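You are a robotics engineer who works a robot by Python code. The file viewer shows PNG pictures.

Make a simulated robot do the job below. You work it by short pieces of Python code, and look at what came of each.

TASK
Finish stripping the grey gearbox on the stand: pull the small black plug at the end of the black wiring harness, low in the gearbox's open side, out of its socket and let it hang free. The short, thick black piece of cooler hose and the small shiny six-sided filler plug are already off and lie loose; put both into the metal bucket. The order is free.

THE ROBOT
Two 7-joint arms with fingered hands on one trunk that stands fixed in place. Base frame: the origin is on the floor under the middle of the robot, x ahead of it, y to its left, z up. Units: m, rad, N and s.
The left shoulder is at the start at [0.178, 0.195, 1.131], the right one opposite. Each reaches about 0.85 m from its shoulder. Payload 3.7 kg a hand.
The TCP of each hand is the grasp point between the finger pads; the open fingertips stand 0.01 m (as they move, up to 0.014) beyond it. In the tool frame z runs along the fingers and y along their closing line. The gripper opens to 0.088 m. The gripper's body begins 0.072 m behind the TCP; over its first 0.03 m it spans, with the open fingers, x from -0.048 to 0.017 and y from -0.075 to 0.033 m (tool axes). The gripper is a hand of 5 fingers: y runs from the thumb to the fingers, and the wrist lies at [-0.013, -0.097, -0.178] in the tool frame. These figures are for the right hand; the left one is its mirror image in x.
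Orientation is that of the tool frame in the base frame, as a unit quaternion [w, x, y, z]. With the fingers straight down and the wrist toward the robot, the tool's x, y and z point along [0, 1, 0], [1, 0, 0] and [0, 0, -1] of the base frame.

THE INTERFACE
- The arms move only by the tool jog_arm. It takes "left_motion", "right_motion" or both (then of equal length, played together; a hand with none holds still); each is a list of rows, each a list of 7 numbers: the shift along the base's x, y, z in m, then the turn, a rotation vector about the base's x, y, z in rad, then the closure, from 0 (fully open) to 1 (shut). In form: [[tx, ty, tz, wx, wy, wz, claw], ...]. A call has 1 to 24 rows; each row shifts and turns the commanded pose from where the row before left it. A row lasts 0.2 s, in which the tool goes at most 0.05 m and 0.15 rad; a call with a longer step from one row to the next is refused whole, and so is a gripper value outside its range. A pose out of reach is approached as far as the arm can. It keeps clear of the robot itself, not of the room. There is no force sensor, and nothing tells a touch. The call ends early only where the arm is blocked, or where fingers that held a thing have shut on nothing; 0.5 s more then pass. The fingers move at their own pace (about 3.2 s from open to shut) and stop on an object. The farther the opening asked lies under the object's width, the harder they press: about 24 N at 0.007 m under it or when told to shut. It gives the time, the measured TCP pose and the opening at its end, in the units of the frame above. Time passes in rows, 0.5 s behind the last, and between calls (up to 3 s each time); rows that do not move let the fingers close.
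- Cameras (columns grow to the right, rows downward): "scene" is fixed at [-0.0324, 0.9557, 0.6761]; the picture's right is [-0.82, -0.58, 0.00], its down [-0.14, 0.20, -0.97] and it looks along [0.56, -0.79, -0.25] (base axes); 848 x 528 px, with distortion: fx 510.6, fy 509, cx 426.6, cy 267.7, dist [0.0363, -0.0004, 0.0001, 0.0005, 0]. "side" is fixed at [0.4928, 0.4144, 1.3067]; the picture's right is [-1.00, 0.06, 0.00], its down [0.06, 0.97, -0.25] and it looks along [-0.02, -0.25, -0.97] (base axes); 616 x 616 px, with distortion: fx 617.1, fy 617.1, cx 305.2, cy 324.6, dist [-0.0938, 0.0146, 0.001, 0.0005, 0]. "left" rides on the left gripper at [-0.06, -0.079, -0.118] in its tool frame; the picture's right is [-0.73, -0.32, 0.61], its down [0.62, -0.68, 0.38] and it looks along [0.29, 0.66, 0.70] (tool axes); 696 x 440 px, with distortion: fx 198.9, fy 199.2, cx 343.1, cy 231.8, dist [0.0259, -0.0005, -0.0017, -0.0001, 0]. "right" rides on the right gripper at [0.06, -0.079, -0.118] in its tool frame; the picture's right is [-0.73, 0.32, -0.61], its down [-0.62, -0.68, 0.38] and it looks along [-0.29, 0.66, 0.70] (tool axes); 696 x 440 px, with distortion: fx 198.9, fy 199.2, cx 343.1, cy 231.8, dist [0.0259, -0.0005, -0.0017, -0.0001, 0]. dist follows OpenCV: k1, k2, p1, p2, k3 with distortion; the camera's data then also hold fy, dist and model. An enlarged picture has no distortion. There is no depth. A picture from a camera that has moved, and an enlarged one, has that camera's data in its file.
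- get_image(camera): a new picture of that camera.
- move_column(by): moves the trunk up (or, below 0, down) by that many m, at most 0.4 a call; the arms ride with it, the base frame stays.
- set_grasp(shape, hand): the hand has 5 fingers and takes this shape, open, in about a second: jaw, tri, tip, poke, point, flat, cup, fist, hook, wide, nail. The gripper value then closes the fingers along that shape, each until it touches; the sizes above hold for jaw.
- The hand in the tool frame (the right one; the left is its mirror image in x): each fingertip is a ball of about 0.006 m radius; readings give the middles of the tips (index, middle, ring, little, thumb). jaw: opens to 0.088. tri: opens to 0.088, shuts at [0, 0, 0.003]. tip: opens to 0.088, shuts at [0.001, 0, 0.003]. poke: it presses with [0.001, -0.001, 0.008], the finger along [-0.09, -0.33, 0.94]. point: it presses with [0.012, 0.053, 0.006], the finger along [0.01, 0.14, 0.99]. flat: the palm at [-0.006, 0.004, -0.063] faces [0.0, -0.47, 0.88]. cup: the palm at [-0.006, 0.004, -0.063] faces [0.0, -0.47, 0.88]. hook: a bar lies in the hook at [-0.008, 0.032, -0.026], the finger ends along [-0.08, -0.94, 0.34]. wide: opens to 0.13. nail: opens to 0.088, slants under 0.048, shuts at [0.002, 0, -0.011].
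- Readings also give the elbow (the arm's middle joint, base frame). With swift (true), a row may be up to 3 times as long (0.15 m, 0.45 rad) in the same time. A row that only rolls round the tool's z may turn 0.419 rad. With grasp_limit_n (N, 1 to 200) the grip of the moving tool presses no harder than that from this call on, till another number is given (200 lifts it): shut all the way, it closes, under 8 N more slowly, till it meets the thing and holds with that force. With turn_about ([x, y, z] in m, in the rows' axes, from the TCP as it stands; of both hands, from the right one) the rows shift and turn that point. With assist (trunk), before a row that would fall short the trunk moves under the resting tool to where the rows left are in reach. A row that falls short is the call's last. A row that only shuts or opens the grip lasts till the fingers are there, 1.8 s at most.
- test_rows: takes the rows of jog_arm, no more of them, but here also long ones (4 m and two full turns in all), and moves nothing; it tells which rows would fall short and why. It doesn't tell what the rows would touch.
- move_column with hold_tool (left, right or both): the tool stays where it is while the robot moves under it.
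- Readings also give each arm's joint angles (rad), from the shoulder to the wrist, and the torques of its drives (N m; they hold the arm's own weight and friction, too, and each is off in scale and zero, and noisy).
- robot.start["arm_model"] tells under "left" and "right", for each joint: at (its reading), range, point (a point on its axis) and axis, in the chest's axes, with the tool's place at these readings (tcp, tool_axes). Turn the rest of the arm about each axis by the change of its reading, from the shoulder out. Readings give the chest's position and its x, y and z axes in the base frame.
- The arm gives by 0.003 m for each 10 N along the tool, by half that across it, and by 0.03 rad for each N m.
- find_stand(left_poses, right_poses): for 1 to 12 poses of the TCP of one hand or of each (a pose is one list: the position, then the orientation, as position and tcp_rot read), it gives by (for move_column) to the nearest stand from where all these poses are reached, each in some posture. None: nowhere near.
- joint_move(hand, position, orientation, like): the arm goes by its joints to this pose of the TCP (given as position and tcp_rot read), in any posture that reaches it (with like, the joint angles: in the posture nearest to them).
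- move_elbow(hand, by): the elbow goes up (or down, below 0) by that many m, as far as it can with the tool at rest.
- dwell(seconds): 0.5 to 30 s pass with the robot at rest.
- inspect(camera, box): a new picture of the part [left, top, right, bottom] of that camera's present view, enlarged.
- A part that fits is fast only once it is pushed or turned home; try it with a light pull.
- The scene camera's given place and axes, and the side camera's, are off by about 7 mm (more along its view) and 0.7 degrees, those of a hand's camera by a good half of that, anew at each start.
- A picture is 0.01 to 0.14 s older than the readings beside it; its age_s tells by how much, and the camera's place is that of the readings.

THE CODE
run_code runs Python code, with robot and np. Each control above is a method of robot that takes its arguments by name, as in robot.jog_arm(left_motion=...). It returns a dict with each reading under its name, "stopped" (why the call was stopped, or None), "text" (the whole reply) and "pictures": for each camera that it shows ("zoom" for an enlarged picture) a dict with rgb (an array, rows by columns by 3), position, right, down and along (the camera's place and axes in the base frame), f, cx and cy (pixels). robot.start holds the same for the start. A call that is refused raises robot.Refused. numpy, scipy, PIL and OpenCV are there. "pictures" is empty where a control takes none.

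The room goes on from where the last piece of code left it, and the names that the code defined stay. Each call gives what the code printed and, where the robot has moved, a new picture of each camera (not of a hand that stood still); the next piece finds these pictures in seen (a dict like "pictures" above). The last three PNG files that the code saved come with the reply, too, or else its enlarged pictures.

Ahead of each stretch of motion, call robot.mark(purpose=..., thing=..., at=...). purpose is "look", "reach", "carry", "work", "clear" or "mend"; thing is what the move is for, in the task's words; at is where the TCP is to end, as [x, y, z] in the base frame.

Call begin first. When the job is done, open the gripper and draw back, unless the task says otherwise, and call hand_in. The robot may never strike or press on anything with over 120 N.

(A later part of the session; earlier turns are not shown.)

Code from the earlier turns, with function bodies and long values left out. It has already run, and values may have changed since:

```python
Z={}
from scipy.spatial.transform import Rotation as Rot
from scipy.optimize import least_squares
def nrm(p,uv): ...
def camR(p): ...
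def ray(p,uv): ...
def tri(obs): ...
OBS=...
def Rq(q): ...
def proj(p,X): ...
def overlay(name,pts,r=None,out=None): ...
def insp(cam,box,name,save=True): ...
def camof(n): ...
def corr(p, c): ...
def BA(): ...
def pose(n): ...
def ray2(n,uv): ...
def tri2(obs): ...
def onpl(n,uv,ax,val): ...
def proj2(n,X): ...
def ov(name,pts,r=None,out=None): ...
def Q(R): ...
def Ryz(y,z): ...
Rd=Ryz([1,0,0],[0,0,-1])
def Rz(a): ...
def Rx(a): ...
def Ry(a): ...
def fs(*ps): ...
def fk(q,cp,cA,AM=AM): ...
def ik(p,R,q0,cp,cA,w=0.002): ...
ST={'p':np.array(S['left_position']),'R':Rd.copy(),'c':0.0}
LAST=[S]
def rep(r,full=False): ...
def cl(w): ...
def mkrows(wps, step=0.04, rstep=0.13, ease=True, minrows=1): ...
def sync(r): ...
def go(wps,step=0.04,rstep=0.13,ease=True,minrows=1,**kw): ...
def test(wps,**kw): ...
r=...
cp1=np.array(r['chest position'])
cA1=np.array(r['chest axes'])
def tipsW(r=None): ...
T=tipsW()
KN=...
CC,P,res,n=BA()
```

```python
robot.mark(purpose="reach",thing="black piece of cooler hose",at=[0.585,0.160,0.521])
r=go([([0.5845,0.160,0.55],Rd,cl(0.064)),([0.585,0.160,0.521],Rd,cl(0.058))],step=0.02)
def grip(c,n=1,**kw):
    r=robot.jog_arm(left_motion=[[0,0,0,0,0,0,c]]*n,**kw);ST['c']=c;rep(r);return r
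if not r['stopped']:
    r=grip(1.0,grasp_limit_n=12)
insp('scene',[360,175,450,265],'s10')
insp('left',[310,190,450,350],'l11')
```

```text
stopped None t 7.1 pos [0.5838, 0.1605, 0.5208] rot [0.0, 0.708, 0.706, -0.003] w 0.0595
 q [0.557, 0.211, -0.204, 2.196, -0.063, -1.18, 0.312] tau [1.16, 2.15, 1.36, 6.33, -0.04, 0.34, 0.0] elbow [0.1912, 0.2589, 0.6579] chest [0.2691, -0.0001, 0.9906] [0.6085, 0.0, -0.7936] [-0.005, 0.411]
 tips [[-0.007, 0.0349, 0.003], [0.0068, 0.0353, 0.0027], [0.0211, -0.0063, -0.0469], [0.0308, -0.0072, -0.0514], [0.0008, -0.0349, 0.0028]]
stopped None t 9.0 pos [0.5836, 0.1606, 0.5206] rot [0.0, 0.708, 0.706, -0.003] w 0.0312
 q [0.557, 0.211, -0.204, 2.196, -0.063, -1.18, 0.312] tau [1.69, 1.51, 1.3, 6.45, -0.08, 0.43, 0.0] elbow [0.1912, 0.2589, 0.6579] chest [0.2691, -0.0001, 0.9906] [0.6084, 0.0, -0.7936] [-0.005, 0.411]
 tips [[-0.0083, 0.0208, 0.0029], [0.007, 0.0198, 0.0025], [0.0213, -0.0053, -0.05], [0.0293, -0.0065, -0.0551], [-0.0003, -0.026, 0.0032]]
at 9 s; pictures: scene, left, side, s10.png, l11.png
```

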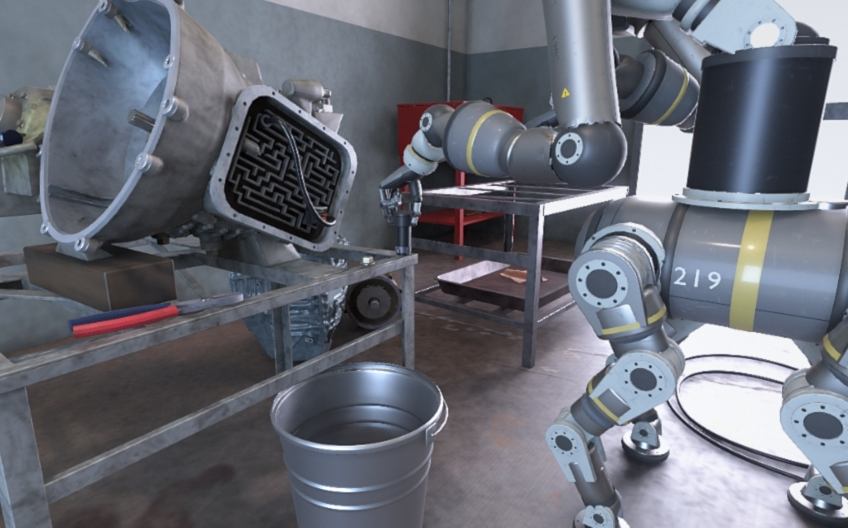

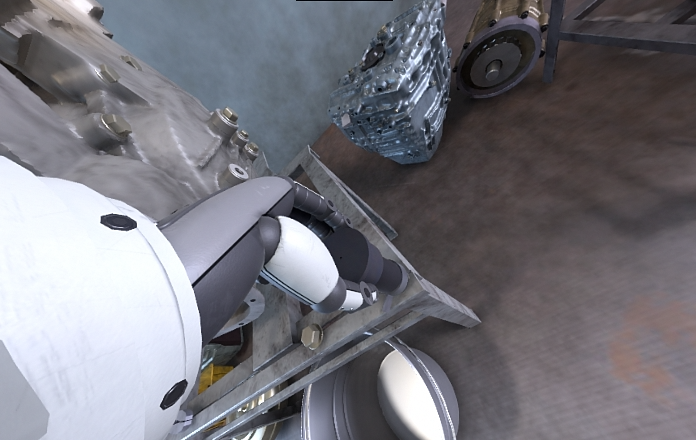

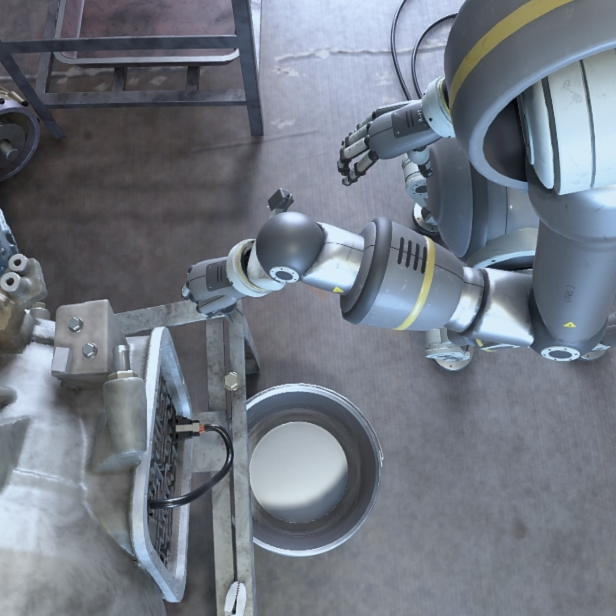

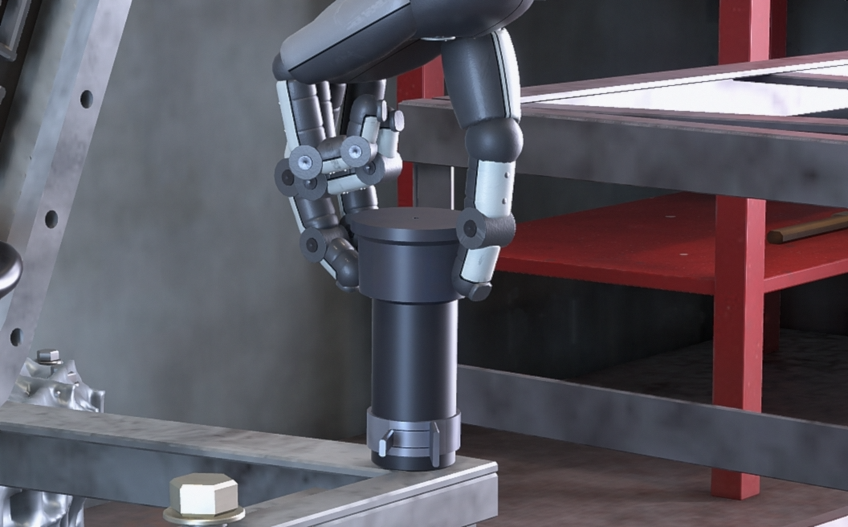

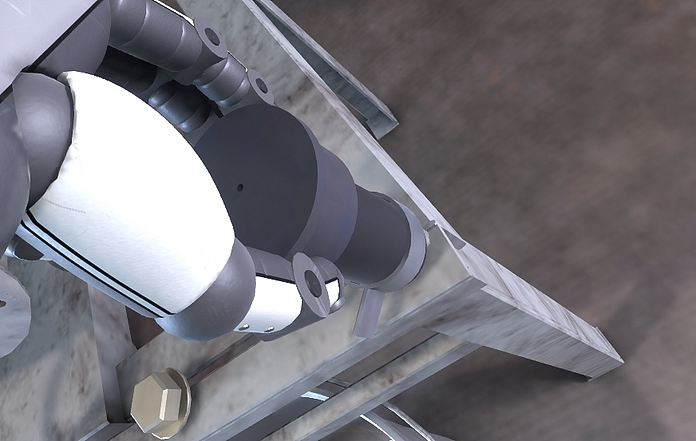

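```python
Rb=Rz(30)@Ry(14)@Rd
pb=[0.467,0.367,0.183]
W=[([0.580,0.161,0.545],Rd,None),([0.525,0.205,0.55],Rz(5)@Rd,None),([0.478,0.31,0.47],Rz(18)@Ry(5)@Rd,None),([0.467,0.365,0.36],Rz(27)@Ry(10)@Rd,None),(pb,Rb,None)]
rows,_=mkrows(W)
t=robot.test_rows(left_motion=rows)['text'];print(t)
if 'every row' in t:
    robot.mark(purpose="carry",thing="black piece of cooler hose into the metal bucket",at=pb)
    r=go(W)
```

```text
every row is in reach
left fingertips at the last pose, as now bent (base frame): [[0.486, 0.369, 0.174], [0.478, 0.382, 0.174], [0.46, 0.388, 0.232], [0.456, 0.396, 0.237], [0.443, 0.354, 0.185]]
stopped None t 12.5 pos [0.4672, 0.3671, 0.1821] rot [-0.059, 0.497, 0.86, -0.104] w 0.0298
 q [0.859, 0.264, -0.009, 0.564, 0.248, -0.161, 0.356] tau [2.14, 5.26, 1.69, 2.39, -0.05, 0.18, 0.01] elbow [0.2933, 0.2802, 0.654] chest [0.269, -0.0001, 0.9906] [0.6085, 0.0, -0.7935] [-0.005, 0.411]
 tips [[-0.0074, 0.019, 0.0039], [0.0079, 0.019, 0.0034], [0.0208, -0.0039, -0.0546], [0.0305, -0.005, -0.0588], [-0.0003, -0.026, 0.0032]]
at 12 s; pictures: scene, left, side
```

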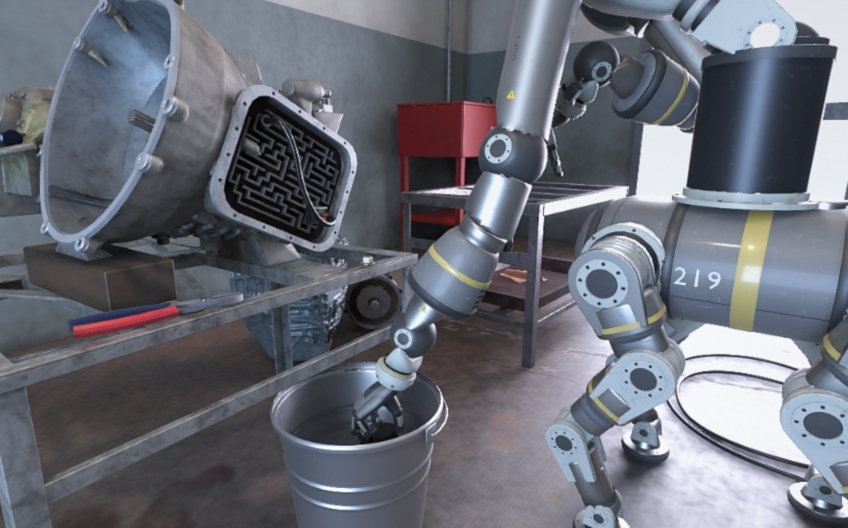

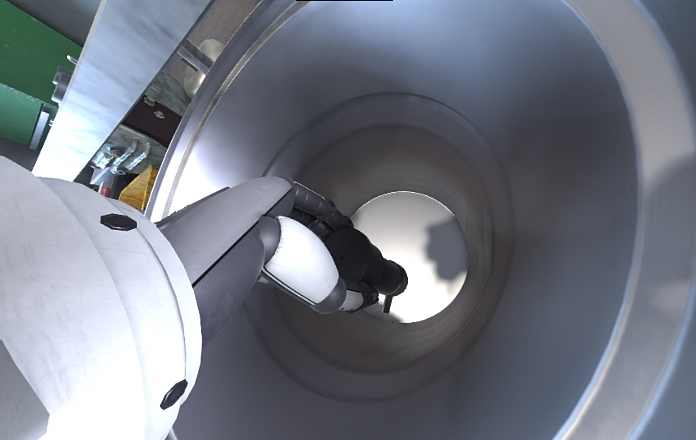

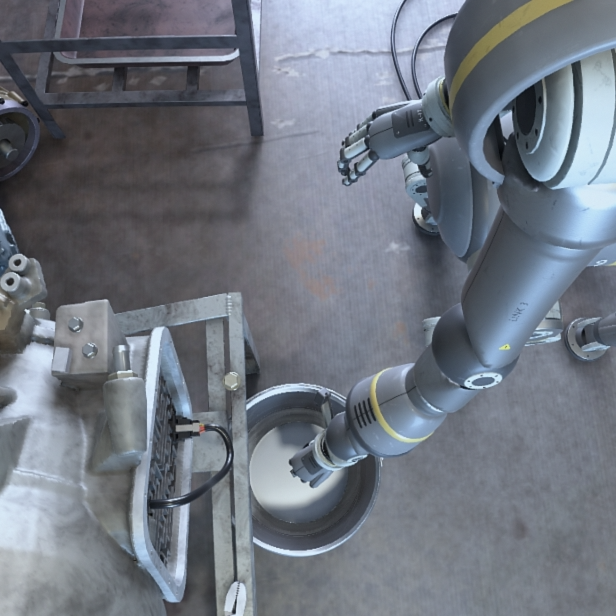

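```python
robot.mark(purpose="clear",thing="black piece of cooler hose",at=pb)
r=grip(cl(0.06))
pf=np.array([0.5807,0.2704,0.465])
W=[([0.467,0.362,0.33],Rz(24)@Ry(9)@Rd,cl(0.06)),([0.485,0.31,0.47],Rz(10)@Ry(3)@Rd,cl(0.044)),([0.535,0.277,0.505],Rz(2)@Rd,cl(0.036)),([0.576,0.2704,0.492],Rd,cl(0.036))]
rows,_=mkrows(W)
t=robot.test_rows(left_motion=rows)['text'];print(t)
if 'every row' in t:
    robot.mark(purpose="reach",thing="six-sided filler plug",at=pf.tolist())
    r=go(W)
    insp('scene',[325,205,415,275],'s11',False);ov('s11',tipsW()+[P['fill']],0.006)
    insp('left',[310,210,420,330],'l12',False);ov('l12',tipsW()+[P['fill']],0.006)
    insp('side',[235,380,395,560],'d8')
```

```text
stopped None t 14.1 pos [0.4661, 0.3669, 0.1818] rot [-0.06, 0.496, 0.86, -0.104] w 0.0628
 q [0.857, 0.262, -0.005, 0.567, 0.244, -0.166, 0.356] tau [2.45, 5.88, 1.44, 2.06, 0.03, 0.24, -0.01] elbow [0.2916, 0.2791, 0.6496] chest [0.2691, -0.0001, 0.9906] [0.6085, 0.0, -0.7936] [-0.005, 0.411]
 tips [[-0.0069, 0.0349, 0.0044], [0.0068, 0.0361, 0.0043], [0.0208, -0.0043, -0.0471], [0.0308, -0.0064, -0.0527], [0.0001, -0.037, 0.0025]]
every row is in reach
left fingertips at the last pose, as now bent (base frame): [[0.609, 0.263, 0.487], [0.61, 0.277, 0.487], [0.569, 0.291, 0.539], [0.568, 0.301, 0.544], [0.537, 0.27, 0.488]]
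stopped None t 17.1 pos [0.5748, 0.2692, 0.4896] rot [-0.001, 0.706, 0.708, 0.0] w 0.0348
 q [0.463, 0.466, -0.024, 2.086, 0.225, -0.953, 0.302] tau [0.44, 4.87, 3.48, 5.95, -0.07, 0.45, 0.03] elbow [0.1768, 0.3445, 0.6937] chest [0.269, -0.0001, 0.9906] [0.6085, 0.0, -0.7936] [-0.005, 0.411]
 tips [[-0.0066, 0.0238, 0.0033], [0.0074, 0.0222, 0.0037], [0.0219, -0.006, -0.0464], [0.0303, -0.0063, -0.0517], [-0.0003, -0.0249, 0.0034]]
at 17 s; pictures: scene, left, side, s11_o.png, l12_o.png, d8.png
```

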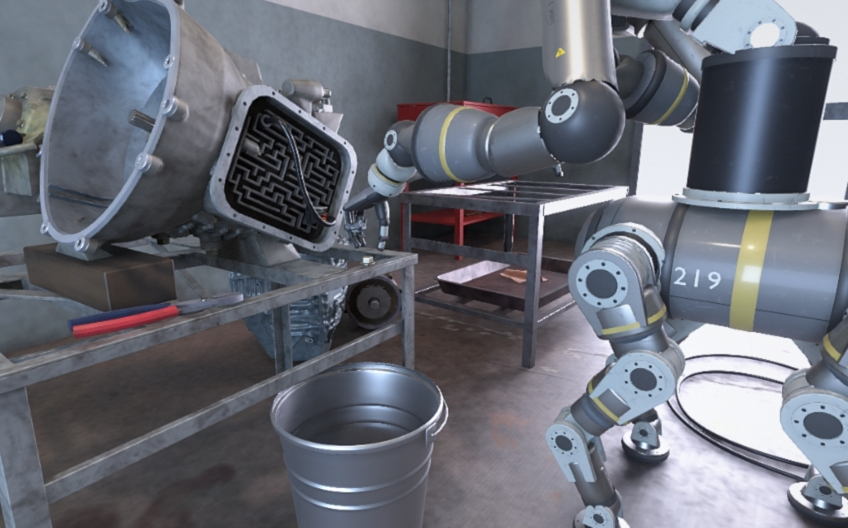

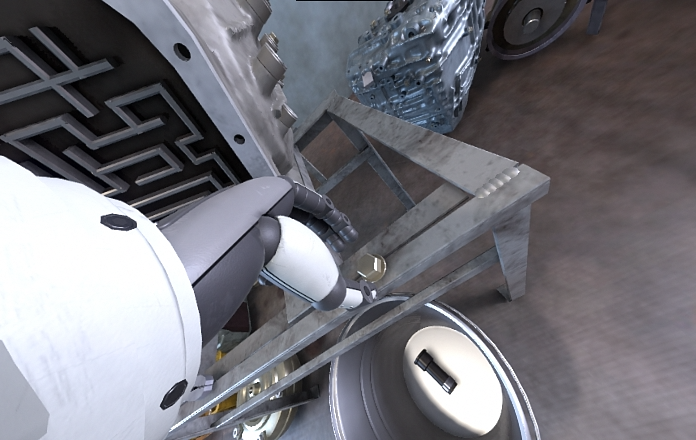

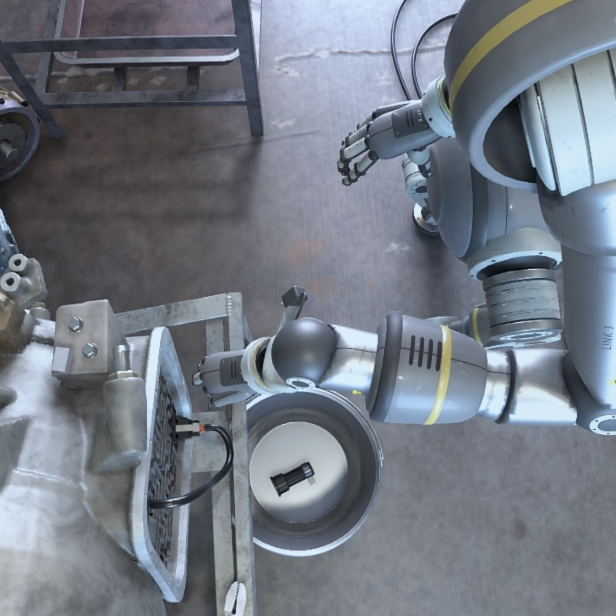

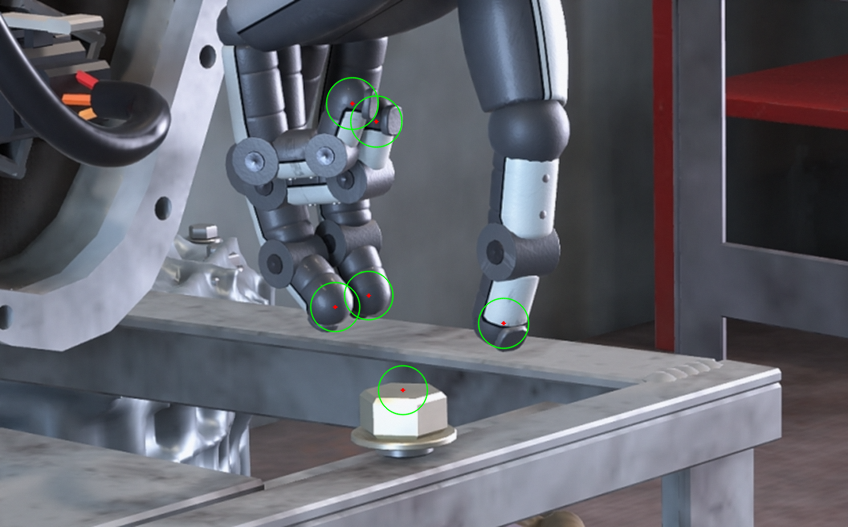

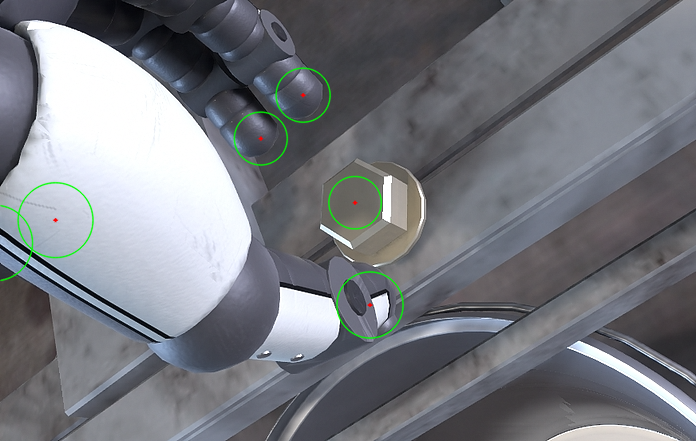

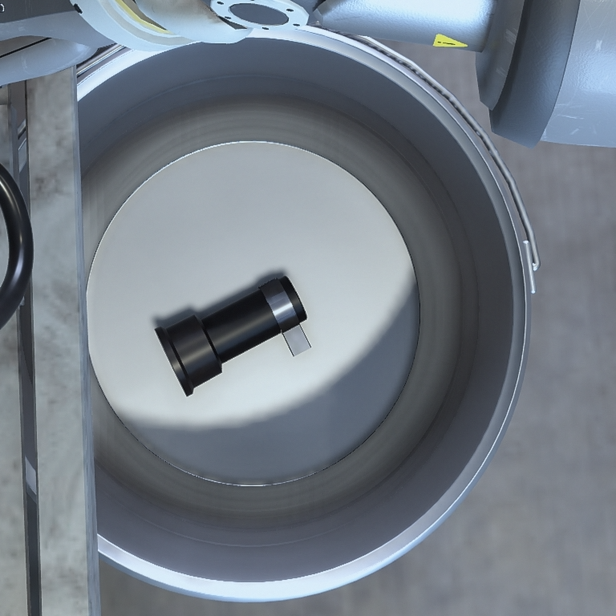

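```python
ST['p']=np.array(r['left_position'])
pf=np.array([0.5815,0.2704,0.4653])
robot.mark(purpose="reach",thing="six-sided filler plug",at=pf.tolist())
r=go([([0.581,0.2704,0.476],Rd,None),(pf,Rd,None)],step=0.012)
if not r['stopped']:
    r=grip(1.0,grasp_limit_n=8)
insp('scene',[335,225,405,275],'s12')
insp('left',[310,210,420,330],'l13')
```

```text
stopped None t 18.2 pos [0.5806, 0.27, 0.4669] rot [0.0, 0.706, 0.708, 0.0] w 0.035
 q [0.49, 0.45, -0.045, 1.995, 0.216, -0.888, 0.288] tau [1.35, 4.94, 3.17, 5.86, -0.11, 0.42, -0.01] elbow [0.1807, 0.338, 0.6872] chest [0.2691, -0.0001, 0.9905] [0.6084, 0.0, -0.7936] [-0.005, 0.411]
 tips [[-0.0066, 0.0238, 0.0033], [0.0069, 0.0241, 0.0032], [0.0219, -0.006, -0.0464], [0.0303, -0.0063, -0.0517], [-0.0003, -0.0249, 0.0034]]
stopped None t 20.1 pos [0.5807, 0.2701, 0.4671] rot [-0.001, 0.706, 0.708, 0.001] w 0.012
 q [0.49, 0.45, -0.045, 1.995, 0.216, -0.888, 0.288] tau [1.43, 5.15, 3.24, 5.89, -0.05, 0.39, 0.0] elbow [0.1807, 0.338, 0.6872] chest [0.2691, -0.0001, 0.9905] [0.6084, 0.0, -0.7936] [-0.005, 0.411]
 tips [[-0.008, 0.0147, 0.0027], [0.0085, 0.0106, 0.0023], [0.0209, -0.0067, -0.0499], [0.0303, -0.0073, -0.0556], [0.0, -0.0121, 0.0037]]
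at 20 s; pictures: scene, left, side, s12.png, l13.png
```

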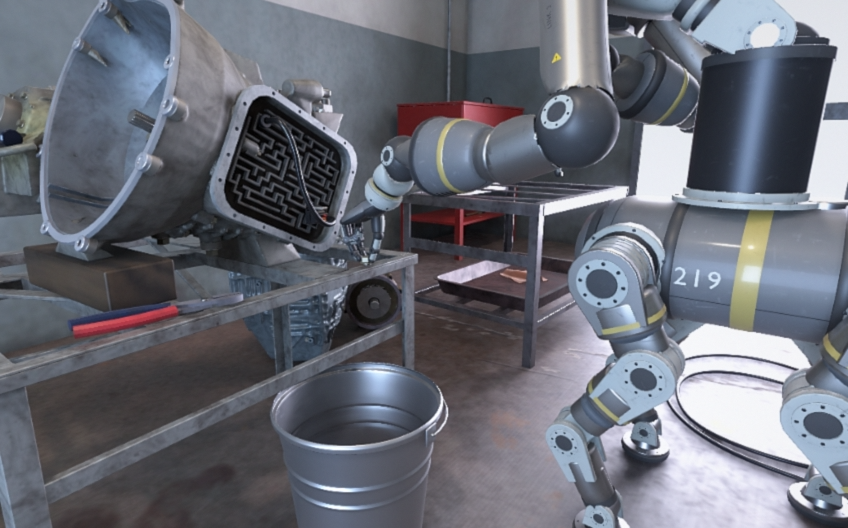

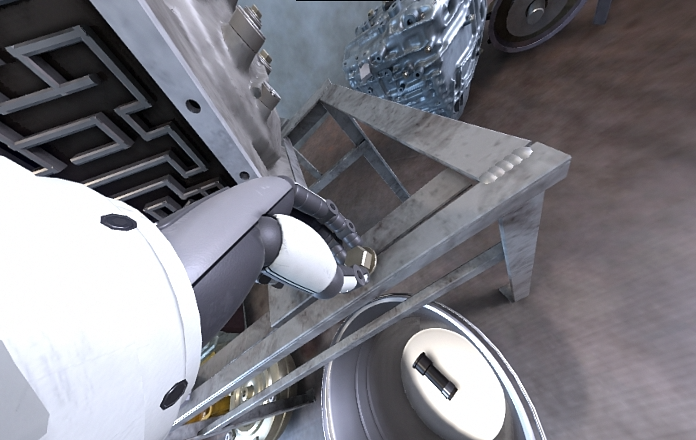

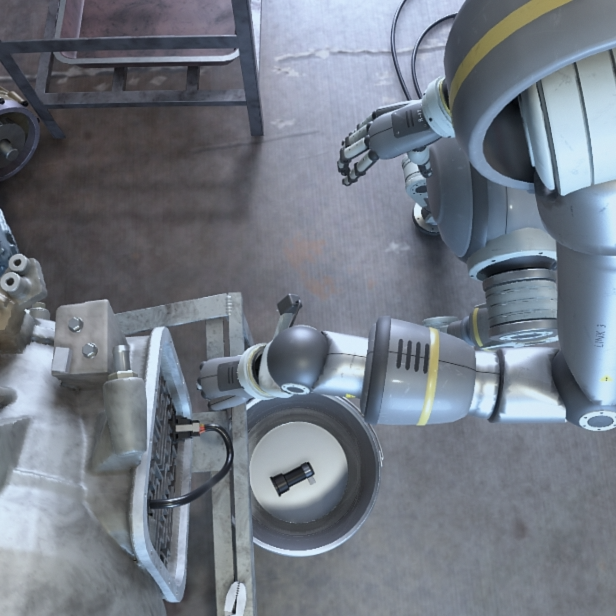

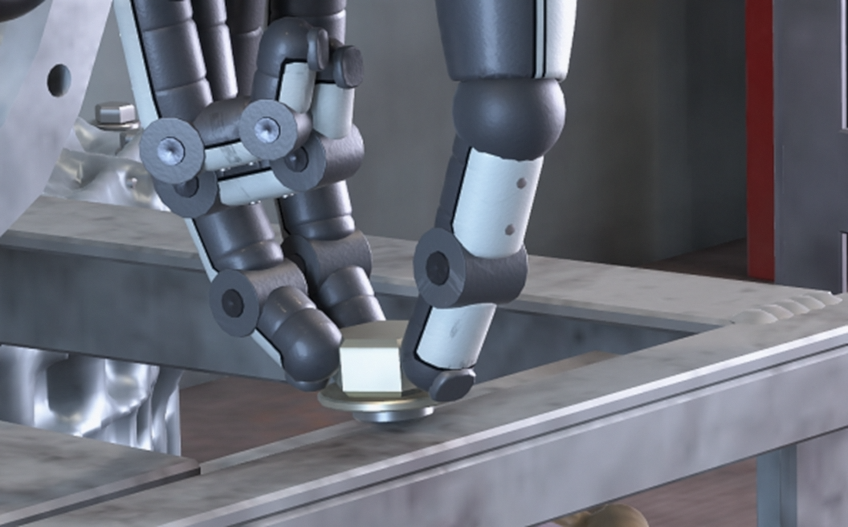

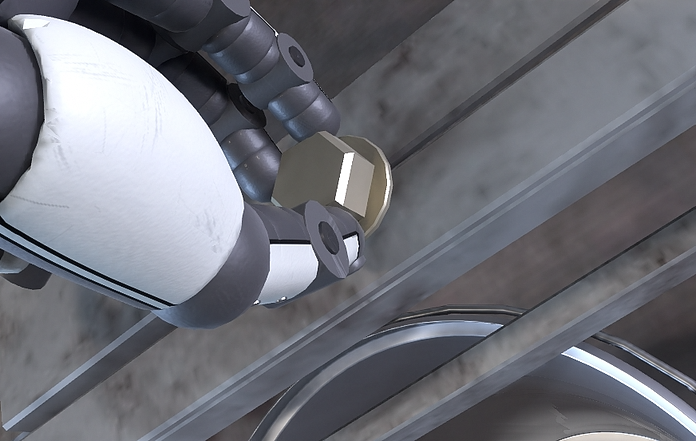

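```python
ST['p']=np.array(r['left_position'])
pb2=[0.467,0.365,0.183]
robot.mark(purpose="carry",thing="six-sided filler plug into the metal bucket",at=pb2)
r=go([(ST['p']+[0,0,0.014],Rd,None)],step=0.007,ease=False)
insp('scene',[335,220,405,270],'s13')
insp('left',[310,210,420,330],'l14')
```

```text
stopped None t 21.1 pos [0.5802, 0.2712, 0.4788] rot [-0.001, 0.706, 0.708, 0.001] w 0.0118
 q [0.487, 0.461, -0.035, 2.039, 0.225, -0.929, 0.295] tau [1.36, 5.82, 3.44, 6.12, 0.04, 0.33, 0.04] elbow [0.1824, 0.3399, 0.691] chest [0.2691, -0.0001, 0.9906] [0.6084, 0.0, -0.7936] [-0.005, 0.411]
 tips [[-0.0071, 0.0154, 0.003], [0.0079, 0.0096, 0.0031], [0.0209, -0.004, -0.0541], [0.0314, -0.0056, -0.0591], [0.0001, -0.0106, 0.0022]]
at 21 s; pictures: scene, left, side, s13.png, l14.png
```

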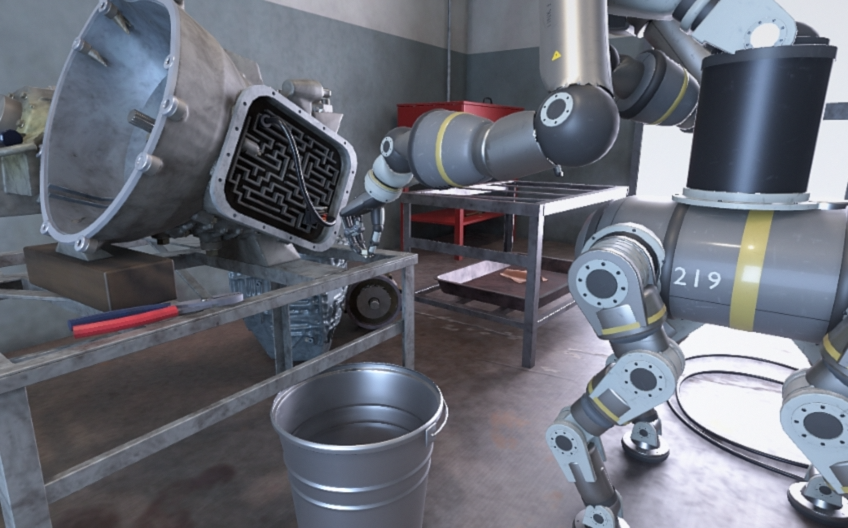

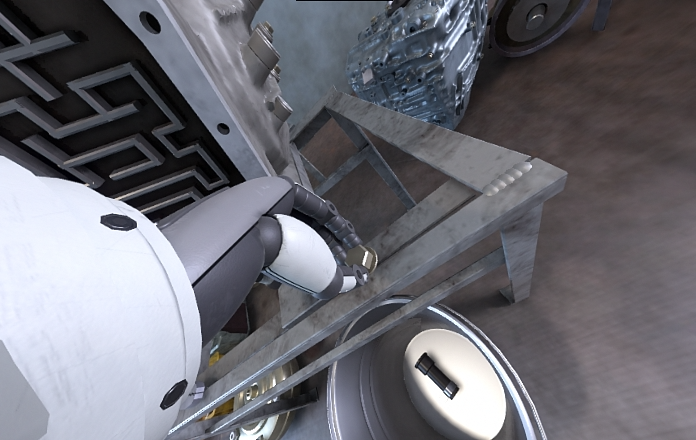

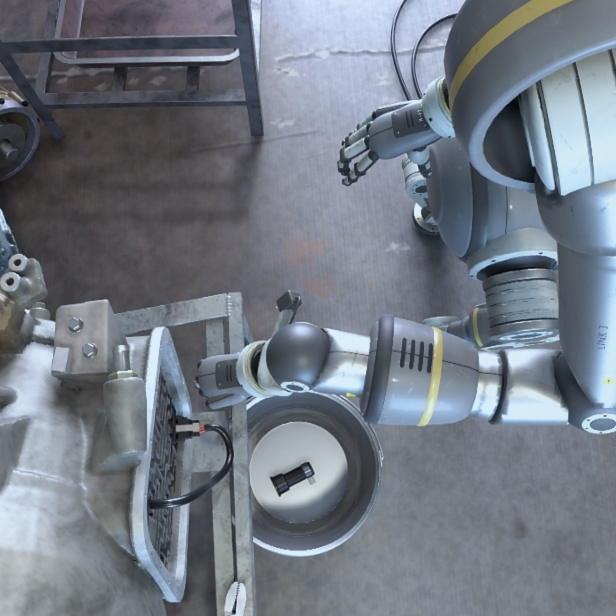

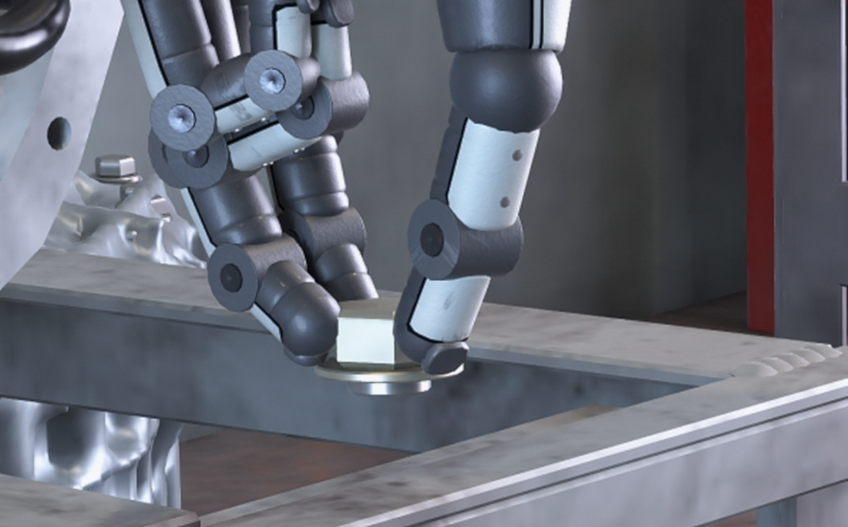

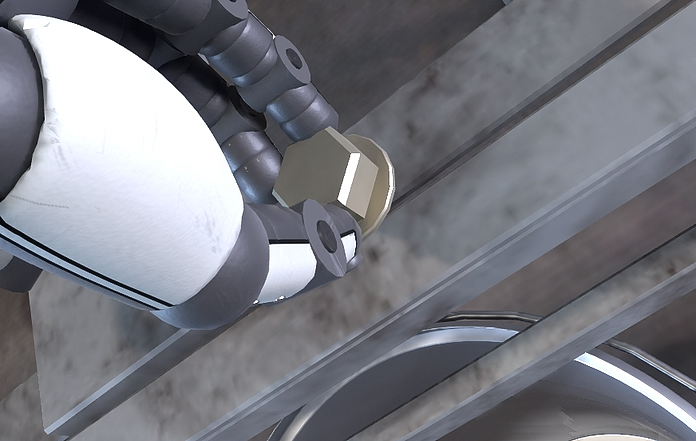

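```python
W=[([0.552,0.285,0.484],Rd,None),([0.505,0.32,0.468],Rz(8)@Ry(2)@Rd,None),([0.472,0.358,0.37],Rz(22)@Ry(8)@Rd,None),(pb2,Rb,None)]
rows,_=mkrows(W,step=0.035)
t=robot.test_rows(left_motion=rows)['text'];print(t)
if 'every row' in t:
    r=go(W,step=0.035)
    insp('left',[300,180,480,330],'l15')
```

```text
every row is in reach
left fingertips at the last pose, as now bent (base frame): [[0.483, 0.367, 0.176], [0.471, 0.378, 0.177], [0.465, 0.389, 0.236], [0.459, 0.397, 0.241], [0.458, 0.361, 0.183]]
stopped None t 24.2 pos [0.4679, 0.3662, 0.1829] rot [-0.06, 0.495, 0.86, -0.105] w 0.0107
 q [0.862, 0.264, -0.01, 0.564, 0.25, -0.168, 0.358] tau [2.21, 5.47, 1.67, 2.37, -0.05, 0.17, 0.01] elbow [0.2947, 0.2822, 0.6492] chest [0.269, -0.0002, 0.9906] [0.6085, 0.0, -0.7935] [-0.005, 0.411]
 tips [[-0.0068, 0.014, 0.0029], [0.0079, 0.0096, 0.0031], [0.022, -0.0029, -0.055], [0.0311, -0.0052, -0.0593], [0.0, -0.0121, 0.0036]]
at 24 s; pictures: scene, left, side, l15.png
```

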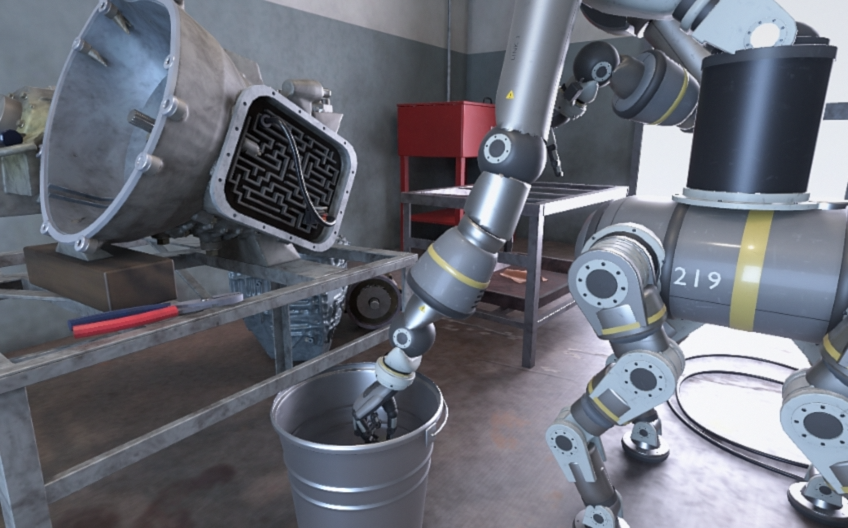

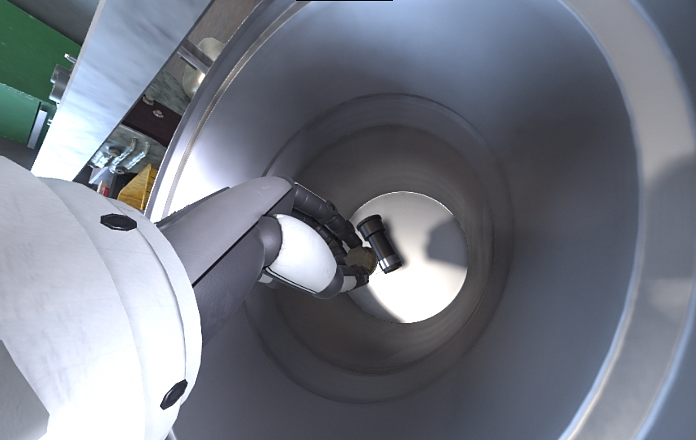

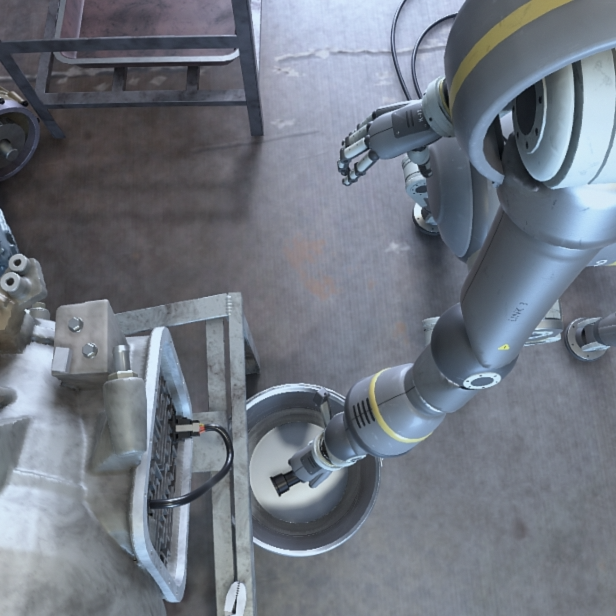

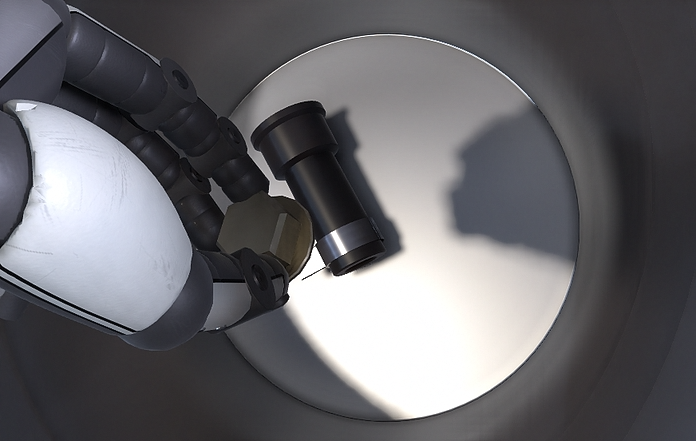

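```python
RB=Ryz([0,0,-1],[1,0,0])
rv=Rot.from_matrix(RB@Rb.T).as_rotvec();print(rv,np.degrees(np.linalg.norm(rv)))
def Ri(s): return Rot.from_rotvec(rv*s).as_matrix()@Rb
print(Ri(0.5))
pad=(P['padR']+P['padL'])/2;print(pad)
print('bottom',tri2([('r1',(369,299)),('l1',(396,228)),('l9',(390,277))]),tri2([('r1',(378,241)),('l1',(357,193)),('l9',(326,274))]))
print('rear block side',[onpl('l9',uv,1,pad[1]-0.0095) for uv in [(318,222),(320,263),(326,274),(389,277),(398,267),(394,222)]])
print('body side',[onpl('l9',uv,1,pad[1]-0.0115) for uv in [(305,190),(315,204),(402,212),(410,200),(408,155)]])
print('pad side',[onpl('l9',uv,1,pad[1]-0.005) for uv in [(237,299),(254,298),(237,254),(254,254)]],'pivot',onpl('l9',(272,210),1,pad[1]-0.003))
co=cl(0.046)
W=[([0.468,0.364,0.30],Ri(0.05),co),([0.475,0.355,0.42],Ri(0.30),co),([0.495,0.345,0.52],Ri(0.70),co),([0.53,0.341,0.548],Ri(0.97),co),([0.555,0.341,0.548],RB,co)]
rows,_=mkrows(W,rstep=0.145);print(len(rows))
test(W,rstep=0.145)
q=np.array(r['left_joint angles']);p=ST['p'].copy();R=ST['R'].copy()
for row in rows:
    p=p+row[:3];R=Rot.from_rotvec(row[3:6]).as_matrix()@R
    q,e=ik(p,R,q,cp1,cA1);print(p,'cam',p+R@[-0.06,-0.079,-0.118],np.round(q,2),round(e,4),fk(q,cp1,cA1)[2][3])
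```

```text
[-1.6588 -0.4445  2.1232] 156.46366365303876
[[-0.8399  0.2166  0.4977]
 [-0.225   0.6954 -0.6825]
 [-0.4939 -0.6852 -0.5353]]
[0.6115 0.3409 0.5613]
bottom (array([0.6149, 0.3315, 0.5381]), [0.3, 0.3, 0.2]) (array([0.6149, 0.3314, 0.5508]), [0.2, 0.9, 1.1])
rear block side [array([0.6227, 0.3314, 0.5508]), array([0.6162, 0.3314, 0.5507]), array([0.6145, 0.3314, 0.5497]), array([0.6147, 0.3314, 0.5386]), array([0.6164, 0.3314, 0.5368]), array([0.6239, 0.3314, 0.537 ])]
body side [array([0.6267, 0.3294, 0.5542]), array([0.6245, 0.3294, 0.5525]), array([0.6246, 0.3294, 0.5369]), array([0.6268, 0.3294, 0.5352]), array([0.6348, 0.3294, 0.5349])]
pad side [array([0.6122, 0.3359, 0.5615]), array([0.6125, 0.3359, 0.5588]), array([0.6191, 0.3359, 0.5615]), array([0.6193, 0.3359, 0.5588])] pivot [0.6277 0.3379 0.5544]
22
22 every row is in reach
left fingertips at the last pose, as now bent (base frame): [[0.559, 0.349, 0.533], [0.559, 0.334, 0.537], [0.501, 0.321, 0.55], [0.497, 0.312, 0.552], [0.559, 0.342, 0.559]]
[0.467  0.365  0.2054] cam [0.4562 0.2906 0.34  ] [ 0.73  0.26  0.06  0.83  0.2  -0.32  0.4 ] 0.0 [0.2524 0.2822 0.6534]
[0.4673 0.3647 0.2477] cam [0.4581 0.2938 0.3843] [ 0.59  0.27  0.11  1.14  0.22 -0.5   0.45] 0.0 [0.2082 0.2868 0.6619]
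[0.4678 0.3642 0.2854] cam [0.46   0.2969 0.4238] [ 0.5   0.28  0.15  1.35  0.24 -0.62  0.48] 0.0 [0.1808 0.2911 0.6709]
[0.4684 0.3635 0.3172] cam [0.4633 0.3043 0.4595] [ 0.44  0.29  0.19  1.5   0.32 -0.72  0.53] 0.0 [0.1622 0.2944 0.6788]
[0.4695 0.3619 0.3464] cam [0.467  0.3149 0.4932] [ 0.39  0.28  0.25  1.61  0.41 -0.8   0.59] 0.0 [0.1477 0.2946 0.6851]
[0.471  0.3597 0.3729] cam [0.4695 0.3255 0.5233] [ 0.36  0.27  0.32  1.7   0.49 -0.86  0.66] 0.0 [0.1363 0.2919 0.6897]
[0.4728 0.3573 0.3965] cam [0.4708 0.3363 0.5492] [ 0.33  0.25  0.37  1.77  0.56 -0.92  0.73] 0.0 [0.1273 0.2868 0.6927]
[0.4747 0.3553 0.4168] cam [0.4707 0.3474 0.5707] [ 0.31  0.22  0.43  1.82  0.63 -0.96  0.8 ] 0.0 [0.1205 0.2799 0.6943]
[0.4766 0.3537 0.4343] cam [0.4692 0.3587 0.5882] [ 0.3   0.19  0.48  1.87  0.69 -1.    0.87] 0.0 [0.1154 0.2715 0.6949]
[0.4786 0.3522 0.4507] cam [0.4663 0.3695 0.6034] [ 0.29  0.16  0.53  1.9   0.75 -1.03  0.95] 0.0 [0.1113 0.2617 0.6949]
[0.4807 0.3508 0.4661] cam [0.4623 0.3796 0.6164] [ 0.29  0.12  0.57  1.94  0.8  -1.05  1.03] 0.0 [0.1084 0.2507 0.6942]
[0.4831 0.3494 0.4801] cam [0.4574 0.3888 0.6269] [ 0.29  0.08  0.61  1.97  0.84 -1.08  1.11] 0.0 [0.1066 0.2384 0.6932]
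[0.4858 0.3481 0.4929] cam [0.4517 0.3968 0.6351] [ 0.29  0.04  0.65  1.99  0.88 -1.09  1.19] 0.0 [0.1061 0.225  0.6918]
[0.4888 0.3469 0.5041] cam [0.4455 0.4035 0.6408] [ 0.3  -0.01  0.68  2.02  0.91 -1.1   1.28] 0.0 [0.1069 0.2106 0.6901]
[0.4922 0.3458 0.5138] cam [0.4391 0.4087 0.6441] [ 0.31 -0.06  0.71  2.04  0.94 -1.11  1.37] 0.0 [0.1092 0.1952 0.6883]
[0.4959 0.3448 0.5219] cam [0.4325 0.4123 0.6451] [ 0.32 -0.11  0.74  2.06  0.95 -1.11  1.46] 0.0 [0.1131 0.179  0.6864]
[0.4997 0.3437 0.5295] cam [0.4258 0.414  0.6451] [ 0.34 -0.16  0.76  2.08  0.96 -1.1   1.55] 0.0 [0.118 0.162 0.685]
[0.5042 0.3427 0.5368] cam [0.4197 0.4139 0.6443] [ 0.36 -0.22  0.79  2.1   0.96 -1.1   1.65] 0.0 [0.1247 0.1444 0.6839]
[0.5103 0.3418 0.5428] cam [0.4154 0.412  0.642 ] [ 0.39 -0.27  0.8   2.12  0.95 -1.09  1.75] 0.0 [0.1341 0.1266 0.6826]
[0.5192 0.3412 0.5468] cam [0.4144 0.4085 0.6376] [ 0.42 -0.33  0.82  2.13  0.93 -1.08  1.85] 0.0 [0.147  0.1091 0.681 ]
[0.533 0.341 0.548] cam [0.4189 0.4037 0.6307] [ 0.48 -0.38  0.83  2.13  0.89 -1.06  1.96] 0.0 [0.1651 0.0929 0.6785]
[0.555 0.341 0.548] cam [0.437 0.401 0.627] [ 0.53 -0.38  0.81  2.11  0.83 -1.04  2.04] 0.0 [0.1817 0.0912 0.6731]
at 24 s; pictures: scene, side
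```

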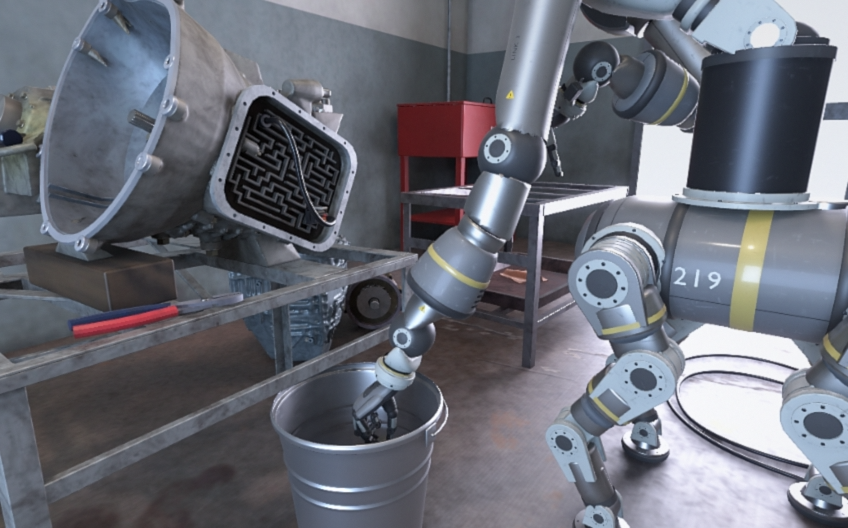

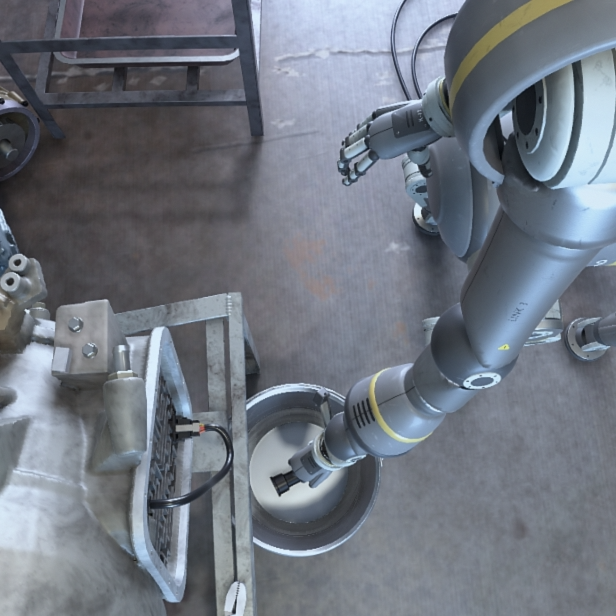

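```python
t=robot.test_rows(left_motion=rows);print({k:v for k,v in t.items() if k not in('pictures','text')})
Wold=[([0.467,0.362,0.33],Rz(24)@Ry(9)@Rd,cl(0.06)),([0.485,0.31,0.47],Rz(10)@Ry(3)@Rd,cl(0.044)),([0.535,0.277,0.505],Rz(2)@Rd,cl(0.036)),([0.576,0.2704,0.492],Rd,cl(0.036))]
def sim(rows,q,show=False):
    p=ST['p'].copy();R=ST['R'].copy()
    for row in rows:
        p=p+row[:3];R=Rot.from_rotvec(row[3:6]).as_matrix()@R
        q,e=ik(p,R,q,cp1,cA1)
        if show: print(p,np.round(q,2),round(e,4),fk(q,cp1,cA1)[2][3])
    return q,fk(q,cp1,cA1)[2][3]
qn=np.array(r['left_joint angles'])
print(sim(mkrows(Wold)[0],qn),'real: [0.463, 0.466, -0.024, 2.086, 0.225, -0.953, 0.302] [0.1768, 0.3445, 0.6937]')
for q7 in (1.5,2.5,2.9):
    q,e=ik(np.array([0.612,0.341,0.548]),RB,np.array([0.46,0.46,0,2.09,0.22,-0.95,q7]),cp1,cA1);print(q,e,fk(q,cp1,cA1)[2][3])
for q2 in (-0.3,-0.1,0.1,0.2,0.3,0.4,0.5,0.7,0.9):
    def f(x):
        q=np.insert(x,1,q2);a,b,_=fk(q,cp1,cA1);return np.concatenate([a-[0.6,0.341,0.548],0.3*Rot.from_matrix(b@RB.T).as_rotvec()])
    s=least_squares(f,[0.4,0.3,2.1,0.5,-1,2.6]);q=np.insert(s.x,1,q2);print(q,round(np.linalg.norm(s.fun),4),fk(q,cp1,cA1)[2][3])
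```

```text
{'stopped': None, 'every row is in reach': '', 'left fingertips at the last pose, as now bent (base frame)': [[0.559, 0.349, 0.533], [0.559, 0.334, 0.537], [0.501, 0.321, 0.55], [0.497, 0.312, 0.552], [0.559, 0.342, 0.559]]}
(array([ 0.4617,  0.4601, -0.0131,  2.0893,  0.2336, -0.9577,  0.2854]), array([0.1771, 0.3423, 0.6935])) real: [0.463, 0.466, -0.024, 2.086, 0.225, -0.953, 0.302] [0.1768, 0.3445, 0.6937]
[ 0.5093 -0.1398  0.5493  2.0378  0.6827 -0.863   2.3796] 1.3230635760076519e-05 [0.1734 0.164  0.66  ]
[ 0.3667  0.1734  0.3093  2.0378  0.5599 -0.6438  2.8192] 1.019767641215693e-05 [0.1351 0.2613 0.6816]
[ 0.3383  0.2708  0.245   2.0378  0.4857 -0.5894  2.982 ] 1.1869495491848936e-05 [0.1314 0.2909 0.6919]
[ 0.5917 -0.3     0.7131  2.0556  0.7186 -0.9901  2.1693] 0.0 [0.1994 0.1153 0.6607]
[ 0.4481 -0.1     0.5161  2.0556  0.7005 -0.8183  2.4221] 0.0 [0.1544 0.1764 0.6661]
[ 0.3541  0.1     0.3641  2.0556  0.6223 -0.6716  2.698 ] 0.0 [0.129  0.2387 0.6805]
[ 0.3195  0.2     0.2968  2.0556  0.5554 -0.6085  2.8558] 0.0 [0.1226 0.2696 0.6903]
[ 0.2915  0.3     0.2328  2.0556  0.4665 -0.554   3.0323] 0.0 [0.1201 0.2998 0.7015]
[ 0.2697  0.4     0.1703  2.0556  0.3535 -0.5102  3.2302] 0.0 [0.1213 0.3292 0.7138]
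[ 0.2542  0.5     0.1079  2.0556  0.2179 -0.4795  3.4491] 0.0 [0.1261 0.3573 0.7273]
[ 0.2439  0.7    -0.0239  2.0556 -0.0919 -0.4656  3.923 ] 0.0 [0.1458 0.4087 0.7565]
[ 0.2737  0.9    -0.1835  2.0556 -0.3738 -0.5165  4.3705] 0.0 [0.1783 0.4522 0.788 ]
at 24 s; pictures: scene, side
```

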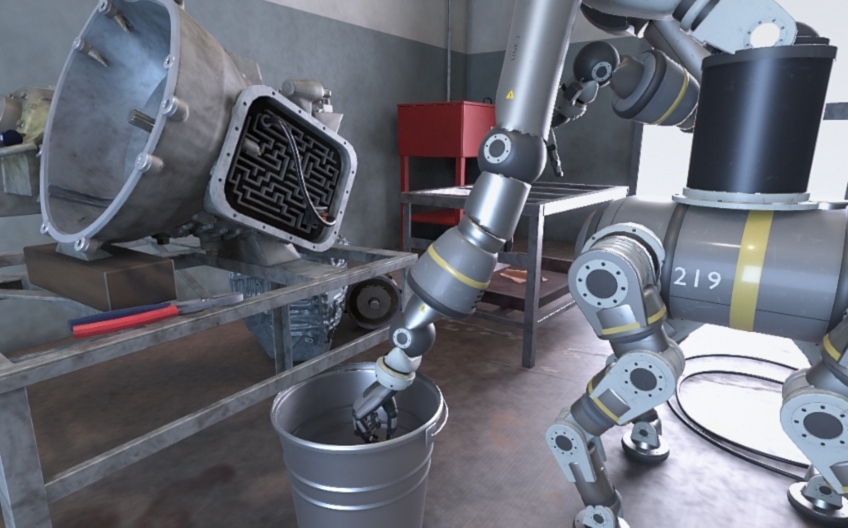

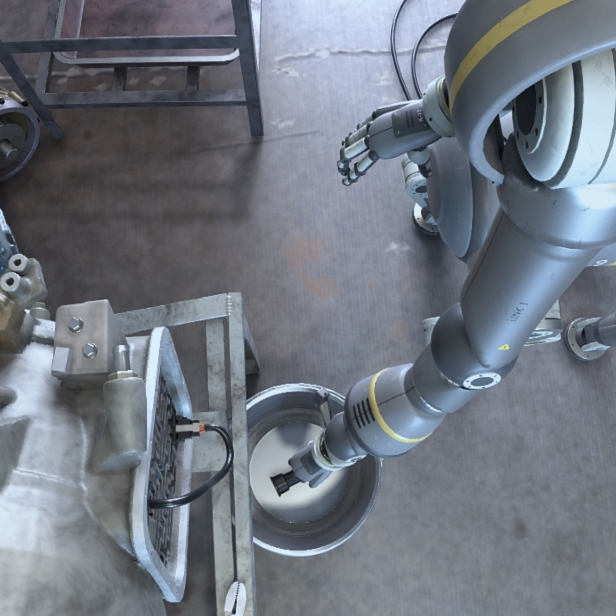

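```python
W1=[([0.468,0.363,0.31],Ri(0.04),co),([0.48,0.35,0.47],Ri(0.2),co)]
rows,_=mkrows(W1,step=0.045);print(len(rows),robot.test_rows(left_motion=rows)['text'])
qa,el=sim(rows,qn);print(qa,el)
ppre=np.array([0.548,0.341,0.548])
qb,e=ik(ppre,RB,np.array([0.25,0.1,0.4,2.15,0.6,-0.7,2.65]),cp1,cA1);print(qb,e)
for s in np.linspace(0,1,11):
    q=qa+(qb-qa)*s;p,R,pts=fk(q,cp1,cA1)
    box=np.array([p+R@[x,y,z] for x in(-0.02,0.048) for y in(-0.04,0.055) for z in(-0.07,0.01)])
    print(p,'xmax',box[:,0].max().round(3),'cam',p+R@[-0.06,-0.079,-0.118],'elbow',pts[3])
```

```text
8 every row is in reach
left fingertips at the last pose, as now bent (base frame): [[0.495, 0.356, 0.464], [0.48, 0.361, 0.461], [0.461, 0.387, 0.512], [0.453, 0.393, 0.514], [0.473, 0.341, 0.471]]
[ 0.285   0.2607  0.4137  2.0446  0.498  -1.1403  0.7699] [0.1154 0.2923 0.7015]
[ 0.1885  0.0956  0.3825  2.1169  0.7253 -0.5823  2.6323] 7.643413773451298e-06
[0.48 0.35 0.47] xmax 0.53 cam [0.4785 0.3196 0.6211] elbow [0.1154 0.2923 0.7015]
[0.4919 0.3415 0.4753] xmax 0.538 cam [0.4855 0.3251 0.6285] elbow [0.1119 0.287  0.7018]
[0.5033 0.3348 0.482 ] xmax 0.545 cam [0.4897 0.333  0.6355] elbow [0.1084 0.2816 0.7022]
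[0.5138 0.3301 0.4897] xmax 0.551 cam [0.491  0.3425 0.6416] elbow [0.1049 0.2762 0.7028]
[0.5233 0.3273 0.4982] xmax 0.555 cam [0.4892 0.3533 0.6463] elbow [0.1015 0.2708 0.7034]
[0.5314 0.3263 0.5071] xmax 0.557 cam [0.4845 0.3644 0.649 ] elbow [0.0982 0.2653 0.7042]
[0.538  0.327  0.5162] xmax 0.559 cam [0.4771 0.3752 0.6494] elbow [0.0949 0.2598 0.7051]
[0.5429 0.3291 0.5251] xmax 0.562 cam [0.4674 0.3849 0.6474] elbow [0.0916 0.2543 0.7061]
[0.5462 0.3323 0.5335] xmax 0.564 cam [0.4559 0.3928 0.6428] elbow [0.0885 0.2488 0.7072]
[0.5479 0.3364 0.5412] xmax 0.562 cam [0.4432 0.3984 0.6359] elbow [0.0854 0.2433 0.7084]
[0.548 0.341 0.548] xmax 0.558 cam [0.43  0.401 0.627] elbow [0.0823 0.2378 0.7097]
at 24 s; pictures: scene, side
```

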